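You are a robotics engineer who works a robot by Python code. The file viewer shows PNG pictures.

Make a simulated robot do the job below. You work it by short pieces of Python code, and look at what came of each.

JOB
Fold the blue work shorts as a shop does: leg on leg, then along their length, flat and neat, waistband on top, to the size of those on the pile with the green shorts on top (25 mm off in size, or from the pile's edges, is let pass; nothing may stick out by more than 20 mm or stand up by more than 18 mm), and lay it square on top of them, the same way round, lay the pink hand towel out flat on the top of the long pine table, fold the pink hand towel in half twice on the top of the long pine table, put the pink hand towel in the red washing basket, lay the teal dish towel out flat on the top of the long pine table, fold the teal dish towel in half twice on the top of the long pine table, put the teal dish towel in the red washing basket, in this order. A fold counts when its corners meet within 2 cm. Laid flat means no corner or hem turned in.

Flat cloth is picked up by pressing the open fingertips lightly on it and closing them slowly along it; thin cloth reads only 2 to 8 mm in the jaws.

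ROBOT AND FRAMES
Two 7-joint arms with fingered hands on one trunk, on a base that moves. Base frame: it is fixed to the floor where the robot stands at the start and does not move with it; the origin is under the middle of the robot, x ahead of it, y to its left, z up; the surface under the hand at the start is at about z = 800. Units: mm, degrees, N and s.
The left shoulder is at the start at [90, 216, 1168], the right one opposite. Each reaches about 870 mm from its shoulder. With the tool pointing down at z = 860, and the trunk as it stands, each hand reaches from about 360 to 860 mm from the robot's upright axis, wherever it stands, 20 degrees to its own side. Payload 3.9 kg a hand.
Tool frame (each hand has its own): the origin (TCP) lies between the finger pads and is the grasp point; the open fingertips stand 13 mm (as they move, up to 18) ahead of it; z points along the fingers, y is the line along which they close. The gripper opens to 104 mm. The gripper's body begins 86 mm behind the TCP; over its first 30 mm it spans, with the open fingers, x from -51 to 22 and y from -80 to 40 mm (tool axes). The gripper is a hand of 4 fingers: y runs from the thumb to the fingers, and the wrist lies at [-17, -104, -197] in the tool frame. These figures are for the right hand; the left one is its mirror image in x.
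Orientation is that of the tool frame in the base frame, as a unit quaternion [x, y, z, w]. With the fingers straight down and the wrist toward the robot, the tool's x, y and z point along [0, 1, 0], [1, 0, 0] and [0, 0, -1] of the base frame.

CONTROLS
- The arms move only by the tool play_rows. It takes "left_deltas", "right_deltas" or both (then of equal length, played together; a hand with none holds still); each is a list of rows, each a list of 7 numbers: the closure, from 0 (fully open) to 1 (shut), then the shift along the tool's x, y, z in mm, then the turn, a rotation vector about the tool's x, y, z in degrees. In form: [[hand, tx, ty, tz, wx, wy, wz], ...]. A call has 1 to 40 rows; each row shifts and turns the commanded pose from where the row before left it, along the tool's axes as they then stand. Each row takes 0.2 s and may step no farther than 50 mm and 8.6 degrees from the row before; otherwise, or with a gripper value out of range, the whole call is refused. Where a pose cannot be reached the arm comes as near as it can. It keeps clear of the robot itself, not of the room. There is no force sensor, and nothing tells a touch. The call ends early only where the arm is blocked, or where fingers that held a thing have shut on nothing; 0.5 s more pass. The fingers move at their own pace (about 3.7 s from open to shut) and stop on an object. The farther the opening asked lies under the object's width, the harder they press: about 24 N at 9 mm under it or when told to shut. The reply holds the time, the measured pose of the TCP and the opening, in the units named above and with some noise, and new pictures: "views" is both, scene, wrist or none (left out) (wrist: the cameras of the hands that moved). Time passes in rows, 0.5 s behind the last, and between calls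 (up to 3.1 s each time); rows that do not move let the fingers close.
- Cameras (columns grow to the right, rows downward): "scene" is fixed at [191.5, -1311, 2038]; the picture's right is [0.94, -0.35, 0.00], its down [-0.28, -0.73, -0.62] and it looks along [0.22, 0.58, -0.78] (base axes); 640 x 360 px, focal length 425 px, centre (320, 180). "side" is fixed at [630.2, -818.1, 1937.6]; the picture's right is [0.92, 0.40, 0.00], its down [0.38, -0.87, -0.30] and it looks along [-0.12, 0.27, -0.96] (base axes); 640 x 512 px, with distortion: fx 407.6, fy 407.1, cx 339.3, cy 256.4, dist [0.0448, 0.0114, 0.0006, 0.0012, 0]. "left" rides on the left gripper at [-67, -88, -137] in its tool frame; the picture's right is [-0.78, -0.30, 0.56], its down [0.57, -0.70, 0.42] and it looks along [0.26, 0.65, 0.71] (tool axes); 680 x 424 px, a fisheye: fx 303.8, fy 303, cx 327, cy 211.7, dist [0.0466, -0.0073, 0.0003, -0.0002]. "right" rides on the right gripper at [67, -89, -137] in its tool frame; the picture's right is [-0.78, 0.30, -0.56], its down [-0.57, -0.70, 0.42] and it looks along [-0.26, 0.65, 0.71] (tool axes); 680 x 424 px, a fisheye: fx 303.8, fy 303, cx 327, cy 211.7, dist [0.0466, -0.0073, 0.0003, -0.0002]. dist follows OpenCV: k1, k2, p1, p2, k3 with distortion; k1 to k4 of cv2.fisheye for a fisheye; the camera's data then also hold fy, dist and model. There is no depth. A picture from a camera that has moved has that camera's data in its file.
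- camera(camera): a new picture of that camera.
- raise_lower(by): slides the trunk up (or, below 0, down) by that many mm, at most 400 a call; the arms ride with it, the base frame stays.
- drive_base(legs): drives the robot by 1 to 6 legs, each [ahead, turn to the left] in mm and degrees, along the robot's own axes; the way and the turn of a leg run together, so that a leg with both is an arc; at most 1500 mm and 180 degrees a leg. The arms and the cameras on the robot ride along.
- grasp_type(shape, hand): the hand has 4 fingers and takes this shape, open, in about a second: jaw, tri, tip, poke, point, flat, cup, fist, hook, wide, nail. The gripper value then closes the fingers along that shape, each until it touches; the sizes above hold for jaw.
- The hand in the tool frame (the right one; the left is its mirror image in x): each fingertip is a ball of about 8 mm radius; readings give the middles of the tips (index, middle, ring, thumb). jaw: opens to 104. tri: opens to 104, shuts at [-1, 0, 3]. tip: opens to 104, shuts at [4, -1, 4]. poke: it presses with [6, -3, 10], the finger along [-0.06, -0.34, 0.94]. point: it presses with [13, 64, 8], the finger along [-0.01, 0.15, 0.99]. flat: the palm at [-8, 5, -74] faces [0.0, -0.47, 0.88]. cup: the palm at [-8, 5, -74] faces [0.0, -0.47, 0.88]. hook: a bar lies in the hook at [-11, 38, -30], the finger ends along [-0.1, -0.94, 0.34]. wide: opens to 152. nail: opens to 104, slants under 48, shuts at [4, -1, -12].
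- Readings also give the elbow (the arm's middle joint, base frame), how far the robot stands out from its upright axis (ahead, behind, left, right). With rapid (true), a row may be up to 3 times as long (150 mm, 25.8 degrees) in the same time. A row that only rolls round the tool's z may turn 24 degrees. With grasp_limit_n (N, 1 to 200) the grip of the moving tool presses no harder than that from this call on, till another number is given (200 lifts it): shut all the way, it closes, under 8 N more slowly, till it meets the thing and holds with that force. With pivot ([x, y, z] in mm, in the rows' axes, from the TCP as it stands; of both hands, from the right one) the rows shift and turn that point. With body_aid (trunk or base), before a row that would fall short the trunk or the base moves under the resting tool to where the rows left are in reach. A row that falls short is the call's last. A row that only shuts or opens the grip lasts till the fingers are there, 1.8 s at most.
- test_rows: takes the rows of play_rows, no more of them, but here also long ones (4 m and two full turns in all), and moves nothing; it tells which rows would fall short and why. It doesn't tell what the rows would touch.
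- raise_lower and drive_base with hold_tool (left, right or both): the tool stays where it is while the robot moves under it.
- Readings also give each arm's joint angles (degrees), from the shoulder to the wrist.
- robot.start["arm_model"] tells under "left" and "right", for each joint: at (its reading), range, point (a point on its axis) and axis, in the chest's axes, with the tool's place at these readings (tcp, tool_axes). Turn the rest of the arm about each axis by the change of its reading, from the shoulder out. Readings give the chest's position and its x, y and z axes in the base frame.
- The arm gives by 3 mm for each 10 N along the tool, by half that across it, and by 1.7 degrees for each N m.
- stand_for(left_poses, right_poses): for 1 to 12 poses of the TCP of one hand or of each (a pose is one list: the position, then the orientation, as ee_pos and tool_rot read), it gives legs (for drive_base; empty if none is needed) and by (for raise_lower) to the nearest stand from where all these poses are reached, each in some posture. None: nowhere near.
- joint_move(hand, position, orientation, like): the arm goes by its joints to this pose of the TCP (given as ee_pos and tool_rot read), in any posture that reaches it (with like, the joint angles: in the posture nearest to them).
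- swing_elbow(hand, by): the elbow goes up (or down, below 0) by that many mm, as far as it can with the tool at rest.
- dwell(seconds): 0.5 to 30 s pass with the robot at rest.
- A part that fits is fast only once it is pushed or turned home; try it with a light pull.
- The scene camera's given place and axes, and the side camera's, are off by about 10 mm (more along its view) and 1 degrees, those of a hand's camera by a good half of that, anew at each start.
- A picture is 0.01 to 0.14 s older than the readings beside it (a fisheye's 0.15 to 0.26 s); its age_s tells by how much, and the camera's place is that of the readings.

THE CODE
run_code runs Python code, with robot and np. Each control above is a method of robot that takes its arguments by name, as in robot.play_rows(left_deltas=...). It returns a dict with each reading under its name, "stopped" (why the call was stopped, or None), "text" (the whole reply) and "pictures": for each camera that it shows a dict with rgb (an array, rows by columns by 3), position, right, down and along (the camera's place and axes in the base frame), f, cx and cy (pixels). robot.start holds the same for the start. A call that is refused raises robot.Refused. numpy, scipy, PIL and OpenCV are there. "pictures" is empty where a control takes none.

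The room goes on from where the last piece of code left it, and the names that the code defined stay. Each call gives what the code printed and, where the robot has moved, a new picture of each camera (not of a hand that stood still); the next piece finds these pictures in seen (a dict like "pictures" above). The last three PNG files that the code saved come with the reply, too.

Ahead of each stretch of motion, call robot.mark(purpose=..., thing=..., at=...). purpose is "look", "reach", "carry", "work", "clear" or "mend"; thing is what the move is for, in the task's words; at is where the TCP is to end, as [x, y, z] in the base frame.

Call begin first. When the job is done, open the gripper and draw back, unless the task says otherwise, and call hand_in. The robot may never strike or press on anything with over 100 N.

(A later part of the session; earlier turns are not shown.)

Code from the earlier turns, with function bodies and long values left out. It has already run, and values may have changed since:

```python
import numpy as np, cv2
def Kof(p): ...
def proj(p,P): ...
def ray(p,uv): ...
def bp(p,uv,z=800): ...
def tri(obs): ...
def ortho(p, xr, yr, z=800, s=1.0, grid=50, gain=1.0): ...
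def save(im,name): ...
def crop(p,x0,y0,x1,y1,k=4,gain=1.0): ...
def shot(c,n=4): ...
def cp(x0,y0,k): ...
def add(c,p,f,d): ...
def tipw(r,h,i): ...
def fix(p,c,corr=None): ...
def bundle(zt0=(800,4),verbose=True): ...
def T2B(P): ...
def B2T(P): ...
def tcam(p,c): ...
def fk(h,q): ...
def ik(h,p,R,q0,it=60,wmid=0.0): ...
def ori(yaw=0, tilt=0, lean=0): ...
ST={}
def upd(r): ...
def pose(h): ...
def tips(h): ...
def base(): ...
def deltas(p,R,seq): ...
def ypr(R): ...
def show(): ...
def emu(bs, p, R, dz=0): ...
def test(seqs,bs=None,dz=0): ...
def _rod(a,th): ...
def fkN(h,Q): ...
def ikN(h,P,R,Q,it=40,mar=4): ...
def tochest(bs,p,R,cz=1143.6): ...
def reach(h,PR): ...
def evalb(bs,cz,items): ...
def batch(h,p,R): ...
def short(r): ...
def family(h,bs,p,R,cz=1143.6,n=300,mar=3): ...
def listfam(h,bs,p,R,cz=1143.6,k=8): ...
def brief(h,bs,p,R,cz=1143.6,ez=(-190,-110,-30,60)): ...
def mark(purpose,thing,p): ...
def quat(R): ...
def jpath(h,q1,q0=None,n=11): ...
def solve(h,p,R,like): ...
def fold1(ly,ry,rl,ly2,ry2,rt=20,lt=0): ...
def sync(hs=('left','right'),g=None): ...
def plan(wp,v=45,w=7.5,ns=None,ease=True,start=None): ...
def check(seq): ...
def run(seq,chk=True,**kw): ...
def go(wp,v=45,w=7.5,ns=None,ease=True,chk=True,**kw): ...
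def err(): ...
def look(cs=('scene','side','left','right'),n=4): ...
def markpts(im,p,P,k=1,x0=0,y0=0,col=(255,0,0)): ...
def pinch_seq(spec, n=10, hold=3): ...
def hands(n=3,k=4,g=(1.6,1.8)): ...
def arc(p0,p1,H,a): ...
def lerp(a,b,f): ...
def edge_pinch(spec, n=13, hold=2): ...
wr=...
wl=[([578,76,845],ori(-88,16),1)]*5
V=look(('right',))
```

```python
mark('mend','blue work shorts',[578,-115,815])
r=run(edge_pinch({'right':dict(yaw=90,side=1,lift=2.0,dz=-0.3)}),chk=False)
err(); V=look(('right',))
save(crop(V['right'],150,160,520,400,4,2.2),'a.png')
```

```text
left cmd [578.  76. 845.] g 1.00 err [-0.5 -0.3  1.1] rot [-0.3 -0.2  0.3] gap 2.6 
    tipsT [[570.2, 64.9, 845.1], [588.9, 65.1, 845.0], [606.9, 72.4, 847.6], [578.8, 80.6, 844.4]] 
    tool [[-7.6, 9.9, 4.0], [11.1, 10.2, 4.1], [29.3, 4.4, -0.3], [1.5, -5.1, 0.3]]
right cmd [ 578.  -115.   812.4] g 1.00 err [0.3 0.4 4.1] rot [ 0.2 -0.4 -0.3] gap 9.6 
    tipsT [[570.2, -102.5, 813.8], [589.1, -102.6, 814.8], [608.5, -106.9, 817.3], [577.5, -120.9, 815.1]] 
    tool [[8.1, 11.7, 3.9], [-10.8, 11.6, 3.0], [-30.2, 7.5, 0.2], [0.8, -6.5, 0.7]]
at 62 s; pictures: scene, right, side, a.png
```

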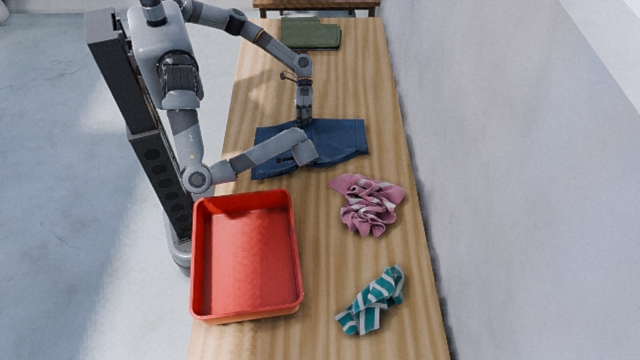

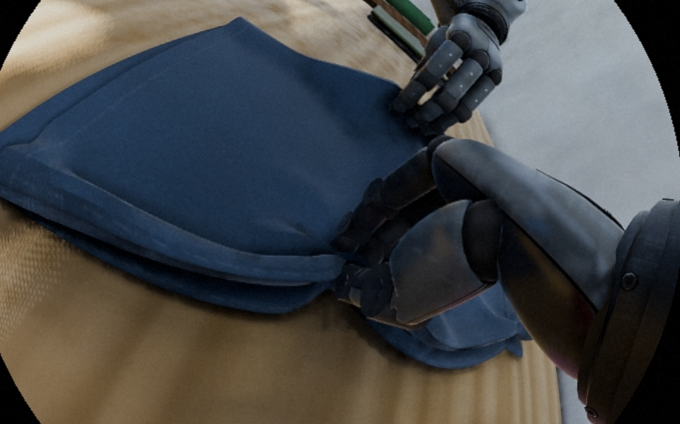

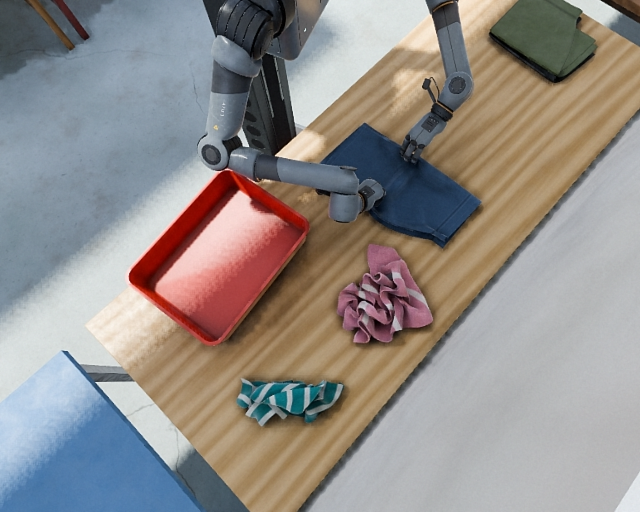

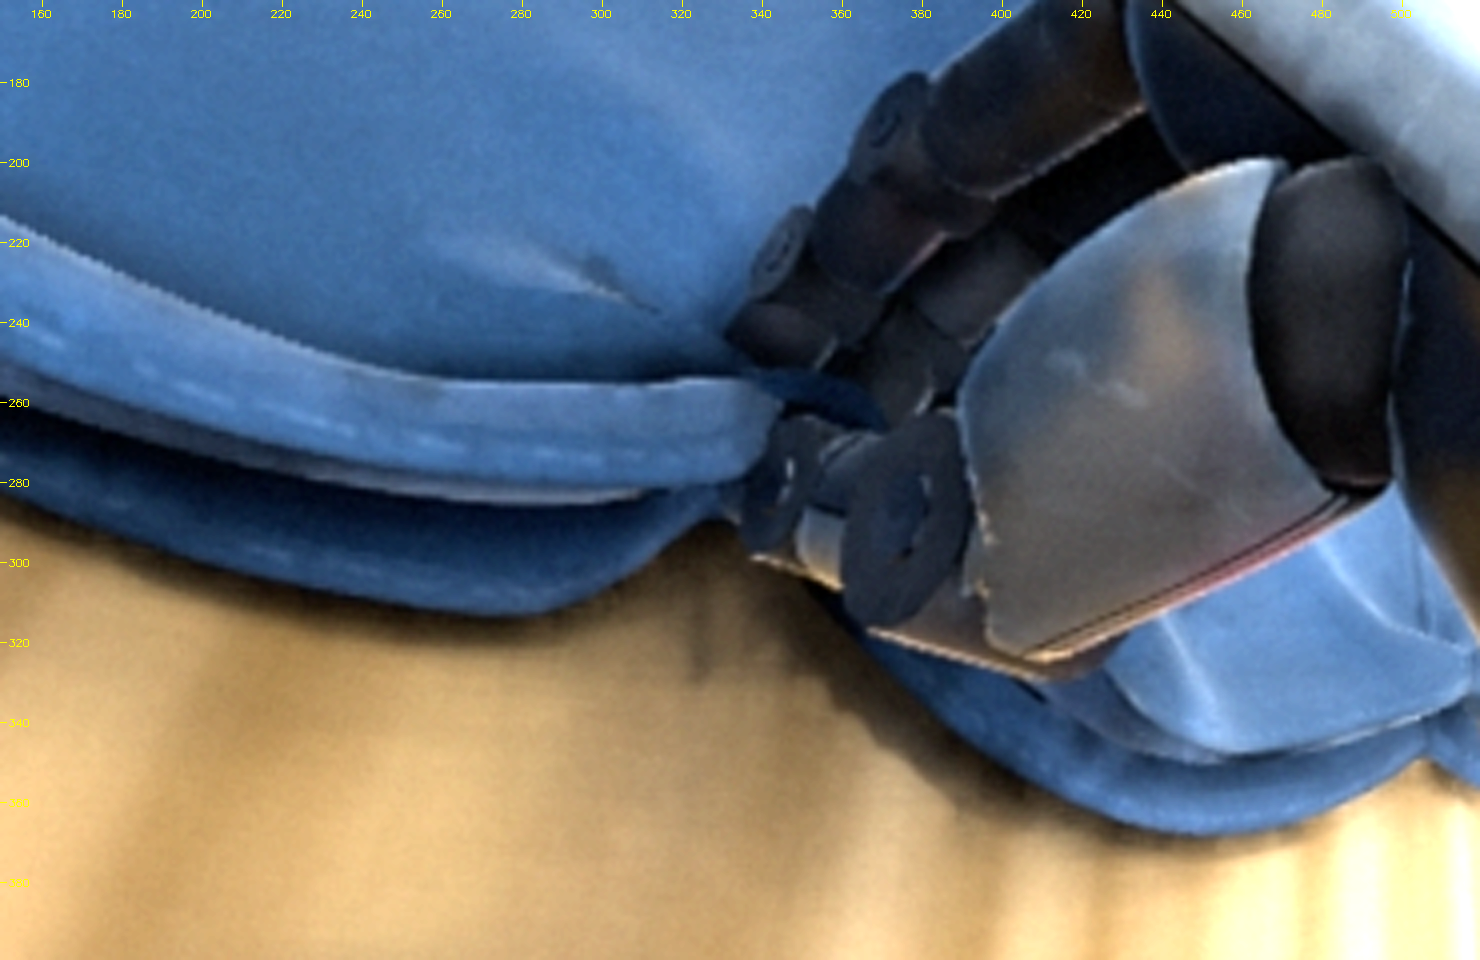

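```python
def RB(x,y,z,b=None):
    b=base() if b is None else b; a=np.radians(b[2]); return np.array([b[0]+x*np.cos(a)-y*np.sin(a),b[1]+x*np.sin(a)+y*np.cos(a),z])
def pair(c,ang,half,tilt,leanL=0,leanR=0,inward=90):
    d=np.array([-np.sin(np.radians(ang)),np.cos(np.radians(ang)),0]); c=np.asarray(c,float)
    return (c+d*half,ori(ang-inward,tilt,leanL),1),(c-d*half,ori(ang+inward,tilt,leanR),1)
H=base()[2]
keys=[pair([582,-18,870],0,97,16),pair([610,15,960],5,98,25),pair([665,120,1060],13,98,30),pair(RB(685,0,1110),H,98,32)]
later=[pair(RB(x,0,812+h),H,98,32) for x,h in [(620,210),(570,185),(510,140),(450,80),(405,25),(392,14)]]
wp={'left':[k[0] for k in keys+later],'right':[k[1] for k in keys+later]}
print(check(plan(wp,v=30)))
wp={'left':[k[0] for k in keys],'right':[k[1] for k in keys]}
mark('work','blue work shorts',keys[-1][1][0])
r=go(wp,v=26); show()
```

```text
None
t 67.5 stopped None base [96.  35.6 19.4] chest z 1231.5
left [ 710.7  355.4 1110.8] ypr [-70.6  32.   -0.3] gap 2.6 q [73.0, 36.0, -60.0, 28.0, -32.0, 85.0, 87.0] elb [ 333.  443. 1201.]
   tips [[-7.6, 9.9, 4.0], [11.1, 10.2, 4.1], [29.3, 4.4, -0.3], [1.5, -5.1, 0.3]]
right [ 774.7  171.5 1110.3] ypr [109.6  32.2  -0.1] gap 8.4 q [64.0, 27.0, -7.0, 52.0, 98.0, -92.0, -66.0] elb [ 528. -124. 1160.]
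   tips [[8.0, 12.9, 3.8], [-10.8, 11.6, 3.0], [-30.2, 7.3, -0.1], [1.1, -5.4, 0.1]]
at 68 s; pictures: scene, right, left, side
```

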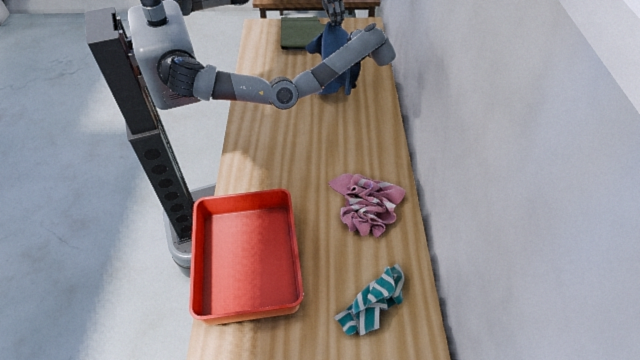

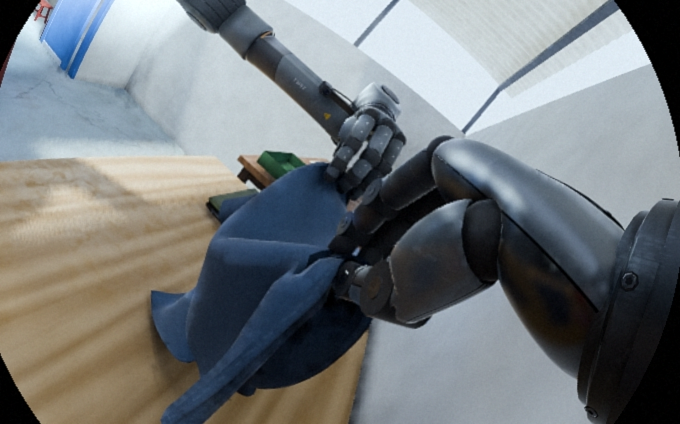

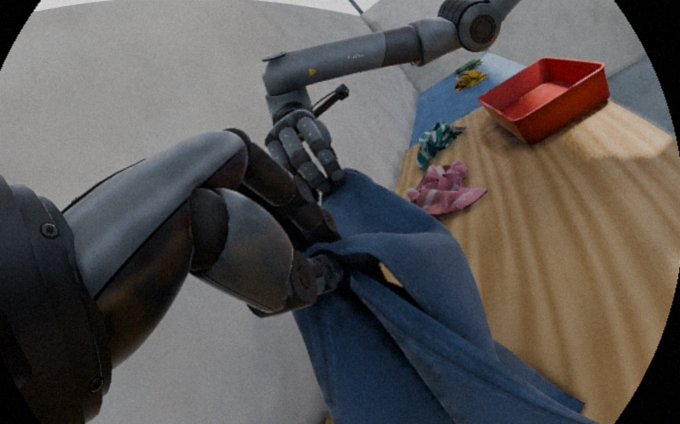

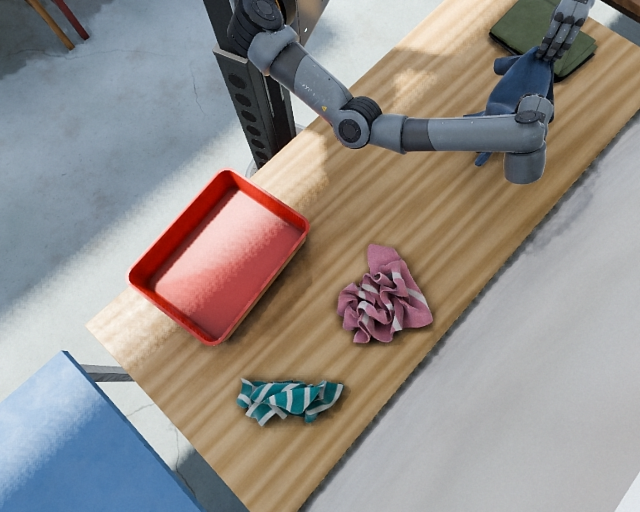

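```python
V=look()
save(crop(V['right'],120,120,420,424,4,2.2),'a.png')
save(crop(V['left'],270,140,620,424,3.5,2.2),'b.png')
save(np.hstack([crop(V['side'],450,20,590,190,5,1.6),crop(V['scene'],280,0,400,110,7,1.6)[:850] if False else cv2.copyMakeBorder(crop(V['scene'],280,0,400,110,7,1.6),0,80,0,0,0)]),'c.png')
```

```text
at 70 s; pictures: a.png, b.png, c.png
```

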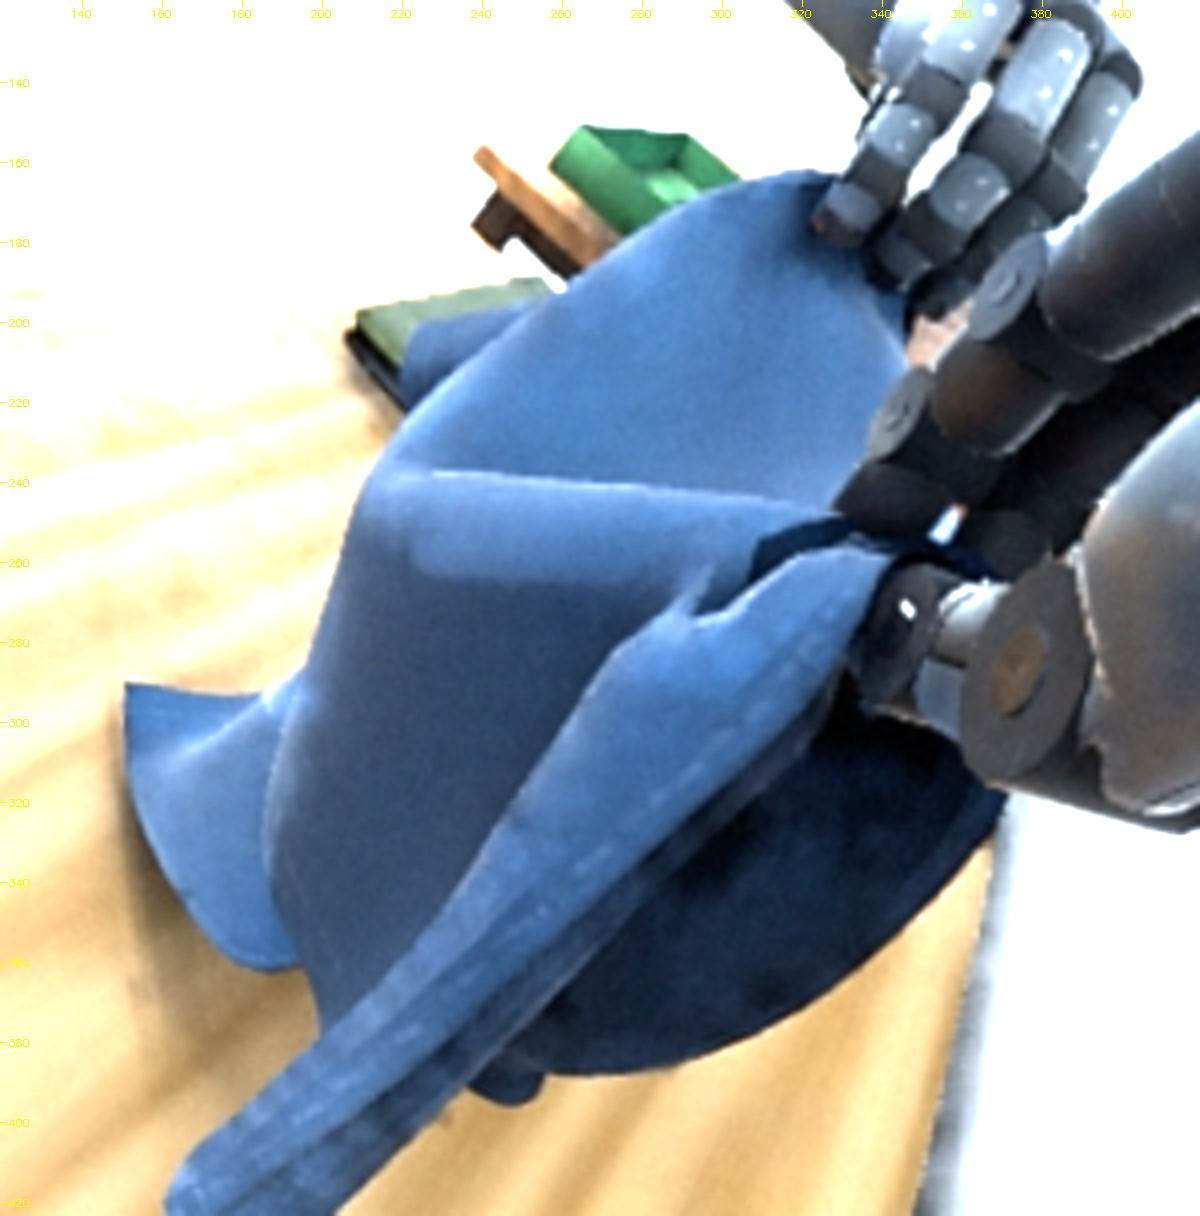

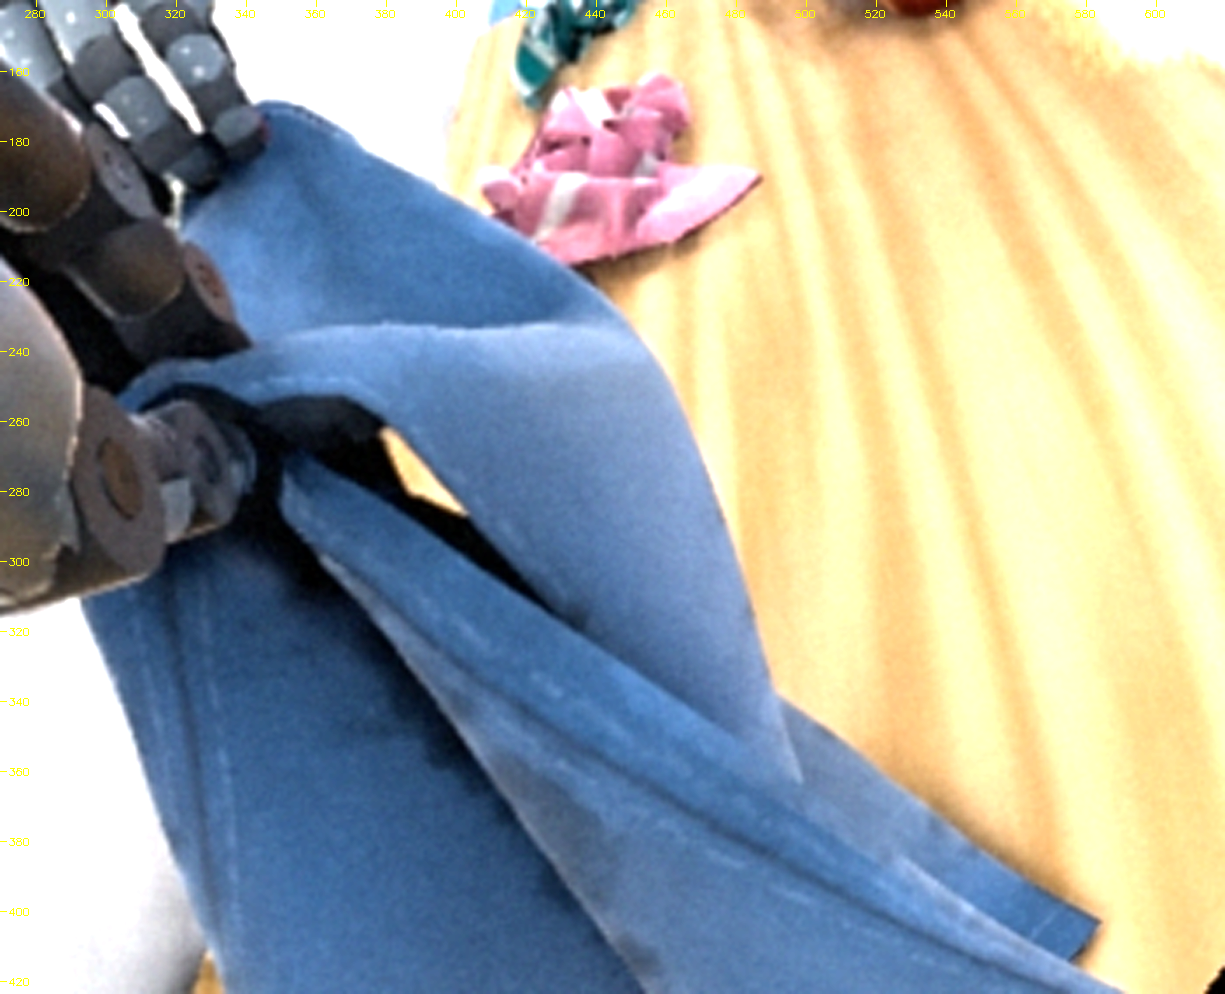

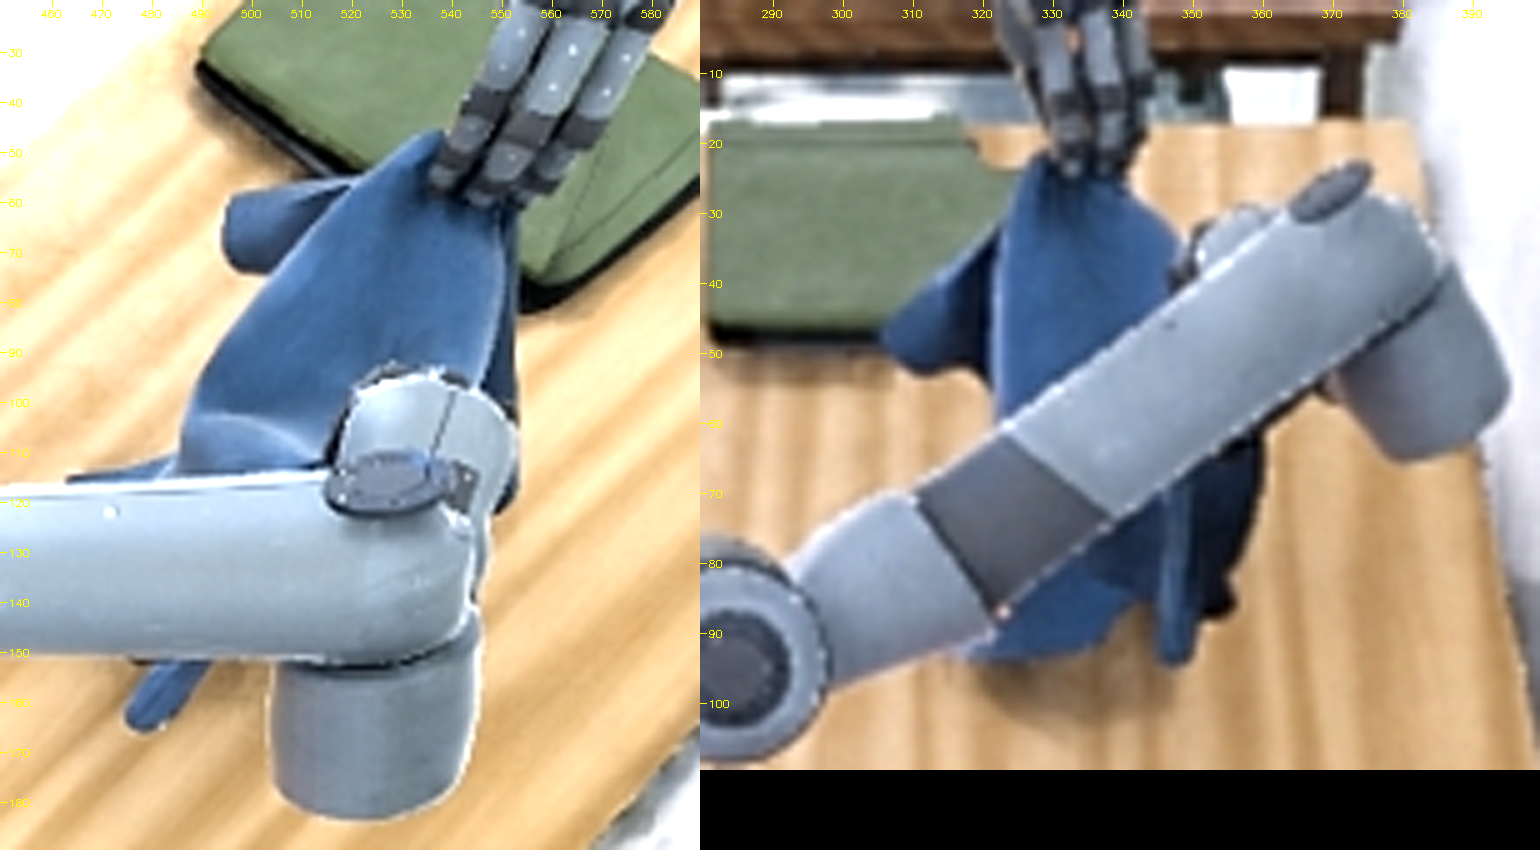

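```python
keys=[pair([690,350,1165],19,98,32),pair([640,430,1150],19,98,32),pair([615,340,1060],19,98,28),pair([570,240,975],19,98,24)]
later=[pair([520,160,900],19,98,20),pair([480,100,835],19,98,15)]
wp={'left':[k[0] for k in keys+later],'right':[k[1] for k in keys+later]}
print(check(plan(wp,v=30)))
```

```text
None
at 70 s; pictures: scene, side
```

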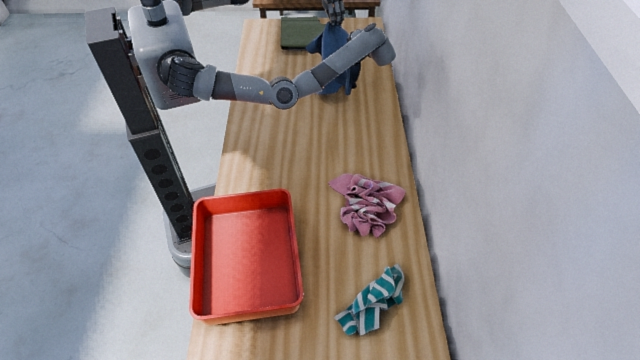

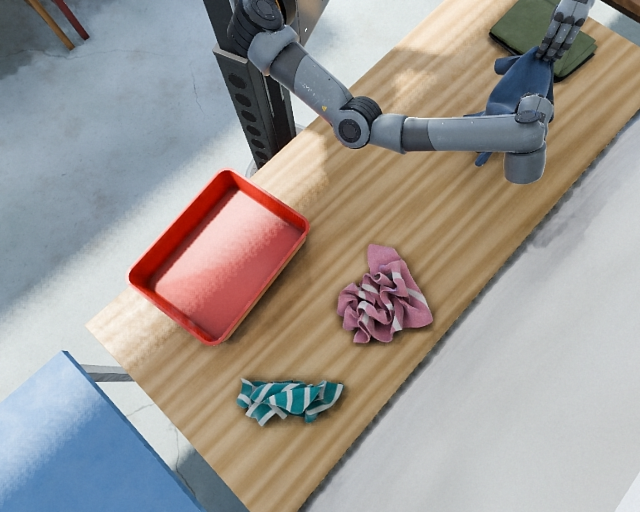

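```python
wp={'left':[k[0] for k in keys],'right':[k[1] for k in keys]}
mark('mend','blue work shorts',keys[-1][1][0])
r=go(wp,v=30,chk=False); show()
V=look()
save(crop(V['side'],380,20,580,220,5,1.5),'a.png')
save(crop(V['scene'],250,10,400,140,7,1.5),'b.png')
```

```text
t 74.5 stopped None base [96.  35.6 19.4] chest z 1232.8
left [537.9 332.5 976.3] ypr [-71.1  24.5   0. ] gap 2.6 q [50.0, 71.0, -70.0, 89.0, -28.0, 56.0, 81.0] elb [ 164.  549. 1193.]
   tips [[-7.6, 9.9, 4.0], [11.1, 10.2, 4.1], [29.3, 4.4, -0.3], [1.5, -5.1, 0.3]]
right [601.3 147.8 975.7] ypr [109.   24.1  -0. ] gap 7.8 q [23.0, 31.0, -14.0, 107.0, 90.0, -80.0, -50.0] elb [ 414. -230. 1014.]
   tips [[8.0, 12.9, 3.8], [-10.8, 11.6, 3.0], [-30.2, 7.3, -0.1], [1.1, -5.4, 0.1]]
at 75 s; pictures: scene, right, left, side, a.png, b.png
```

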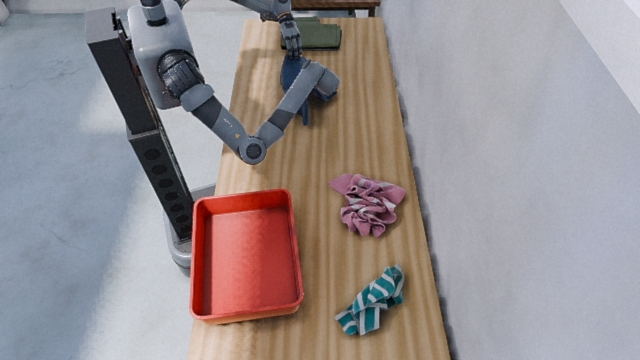

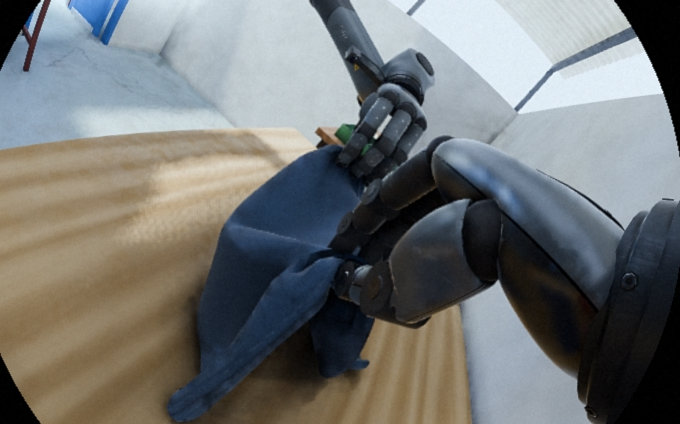

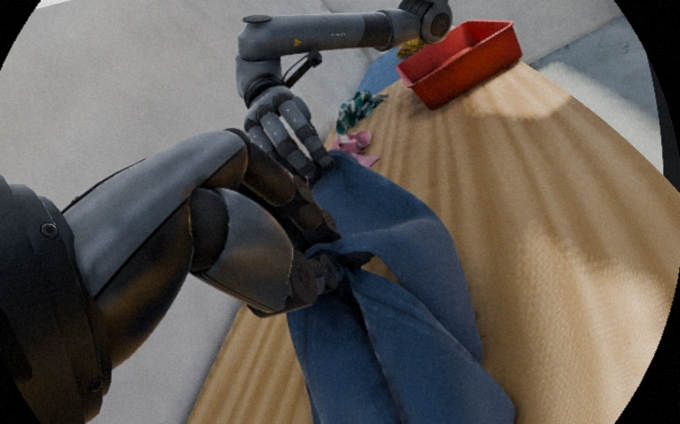

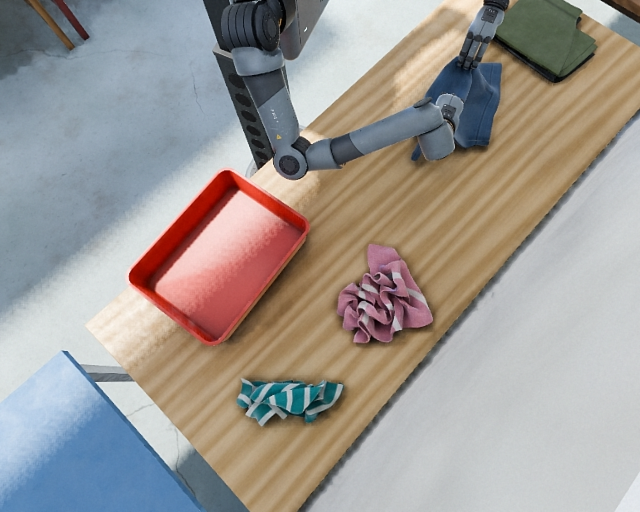

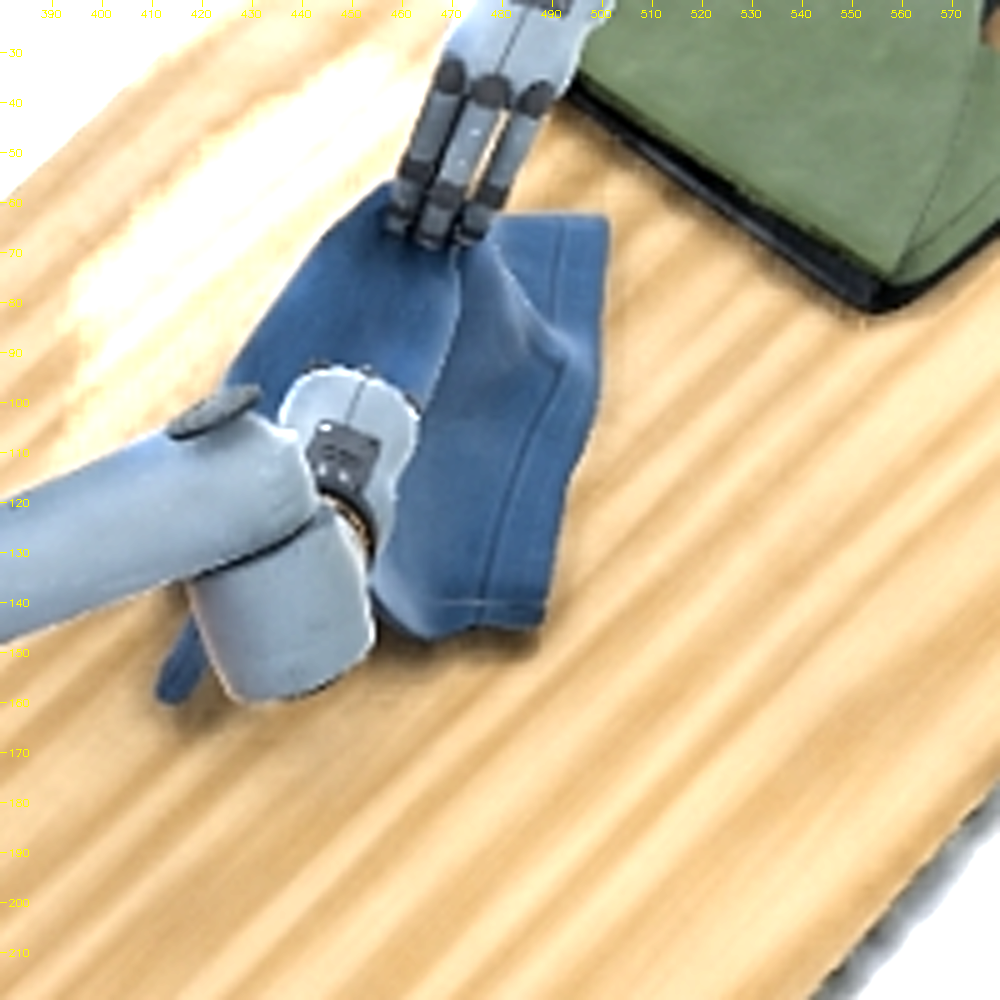

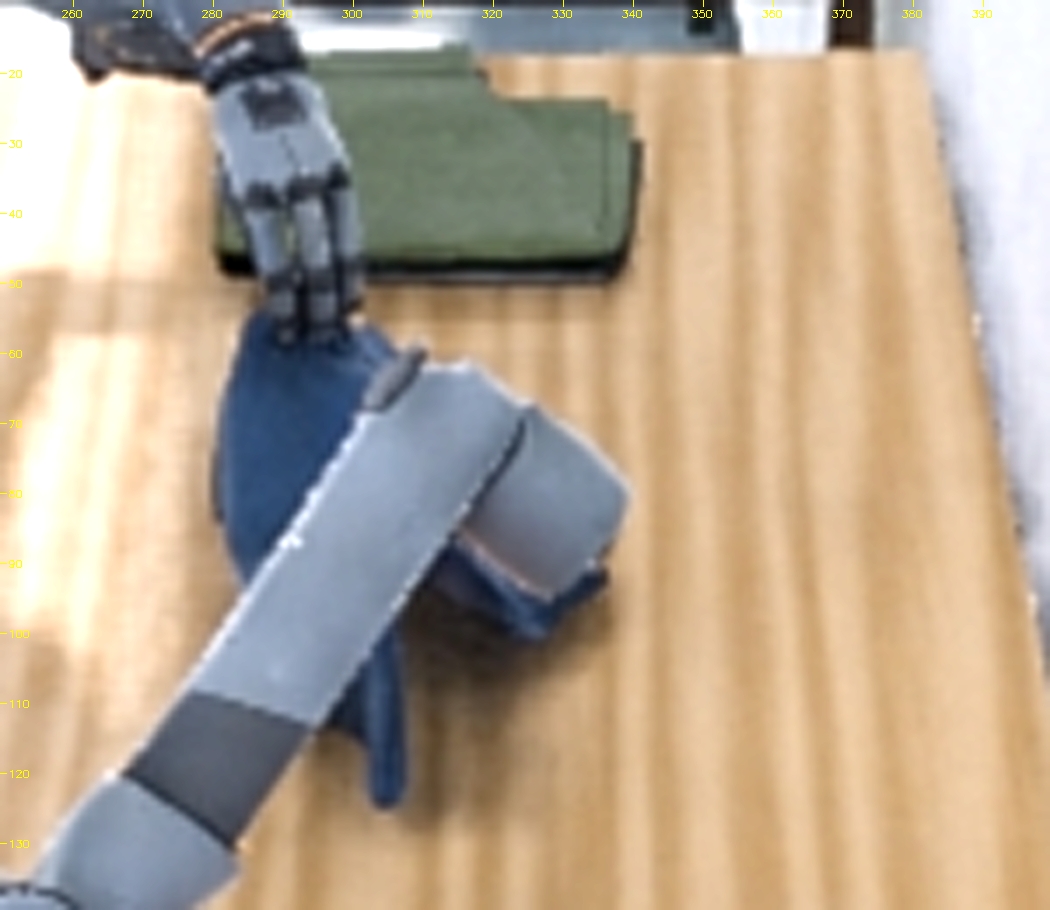

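```python
keys=[pair([530,205,905],19,98,18),pair([500,185,850],19,98,12)]
rel=[pair([500,185,850],19,122,10),pair([505,187,865],19,150,8),pair([560,250,960],22,190,4)]
wp={'left':[k[0] for k in keys]+[(k[0][0],k[0][1],0.5) for k in rel],'right':[k[1] for k in keys]+[(k[1][0],k[1][1],0.5) for k in rel]}
mark('mend','blue work shorts',rel[-1][1][0])
r=go(wp,v=30,ns=[0,0,8,2,0]); show()
V=look()
save(ortho(V['side'],(300,950),(-100,700),z=808,s=1.5,grid=50),'a.png')
```

```text
t 81.0 stopped None base [96.  35.6 19.4] chest z 1232.8
left [490.  427.1 960.5] ypr [-68.1   4.    0.1] gap 50.2 q [56.0, 83.0, -76.0, 91.0, -42.0, 58.0, 90.0] elb [ 131.  559. 1244.]
   tips [[-9.1, 32.8, 3.8], [11.8, 34.0, 3.7], [32.0, 34.1, -0.4], [-0.1, -35.2, 2.7]]
right [631.3  74.3 961.3] ypr [112.    3.9  -0.2] gap 51.3 q [28.0, 41.0, -18.0, 107.0, 85.0, -90.0, -49.0] elb [ 440. -258. 1052.]
   tips [[10.2, 34.4, 3.7], [-11.1, 33.9, 5.0], [-32.3, 32.8, -0.6], [-0.1, -35.4, 3.3]]
at 81 s; pictures: scene, right, left, side, a.png
```

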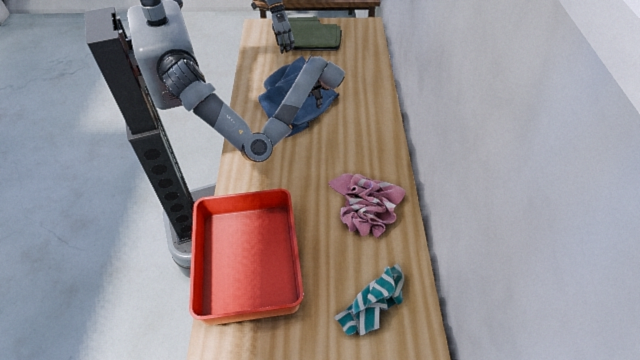

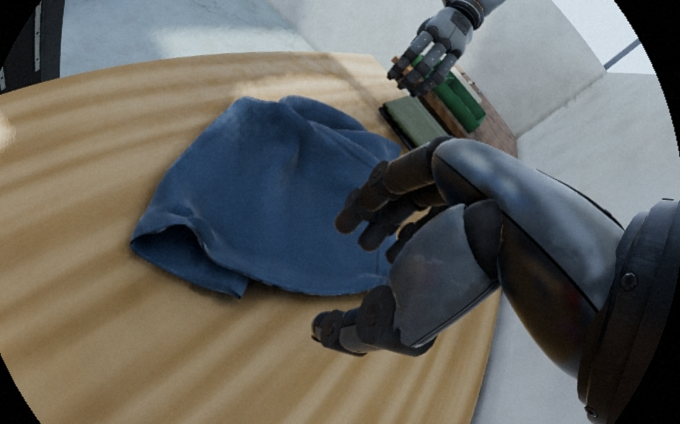

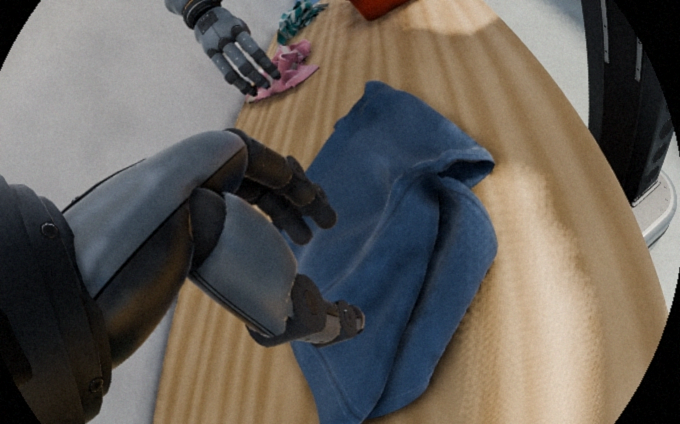

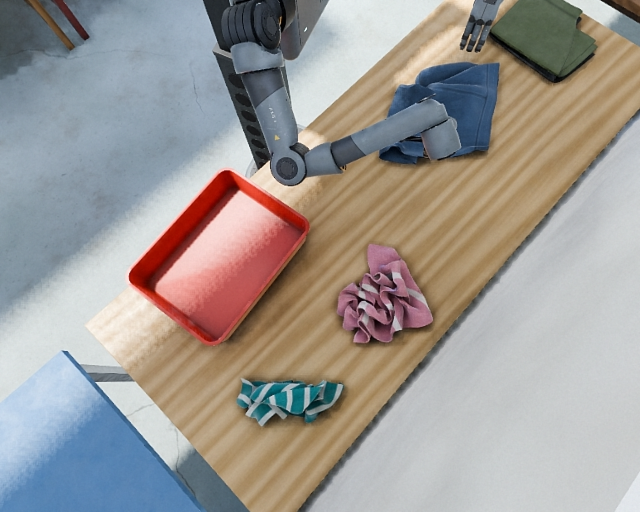

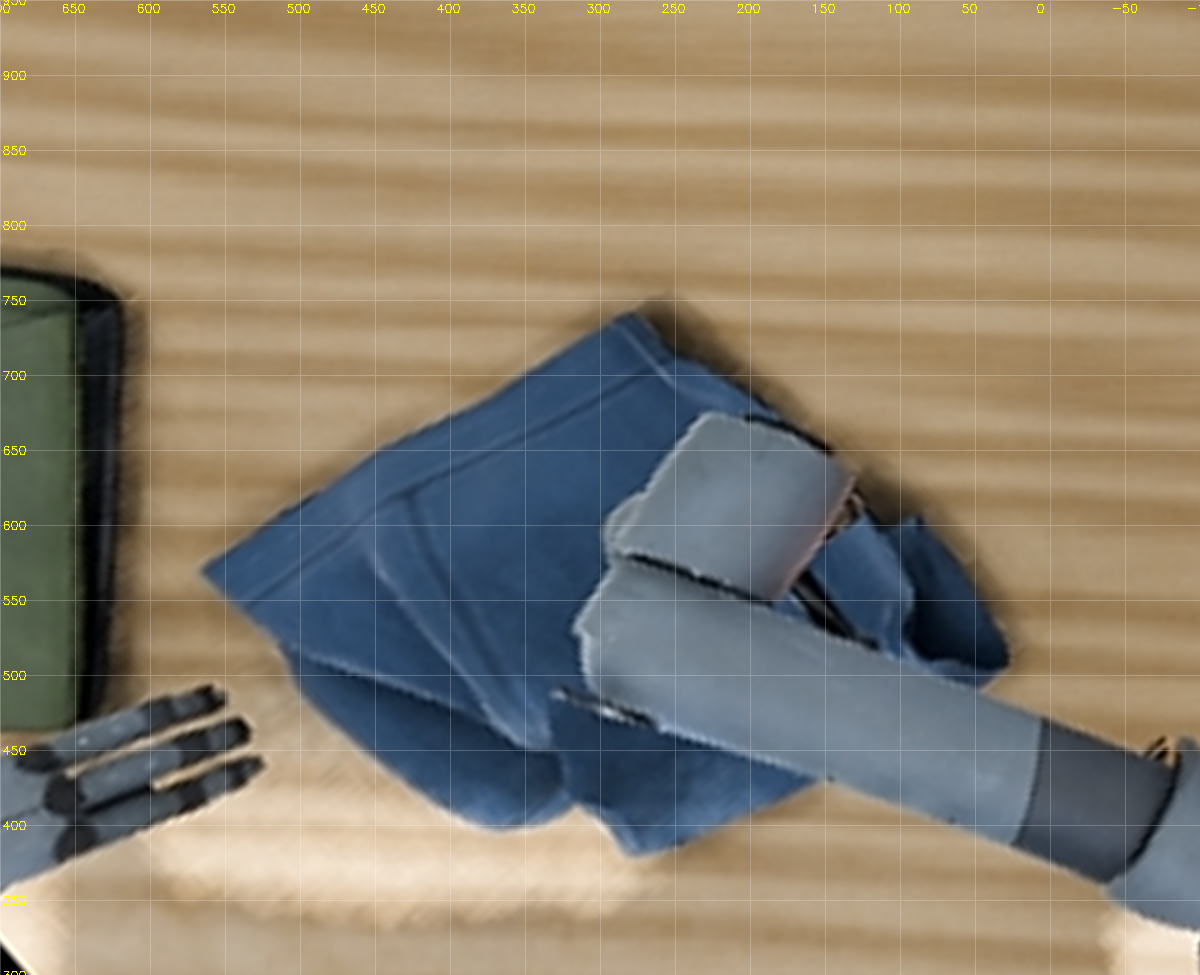

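```python
save(crop(V['side'],420,50,520,170,9,1.7),'a.png')
save(crop(V['left'],270,130,520,424,4,2.0),'b.png')
save(crop(V['right'],110,80,440,320,4,2.0),'c.png')
```

```text
at 81 s; pictures: a.png, b.png, c.png
```

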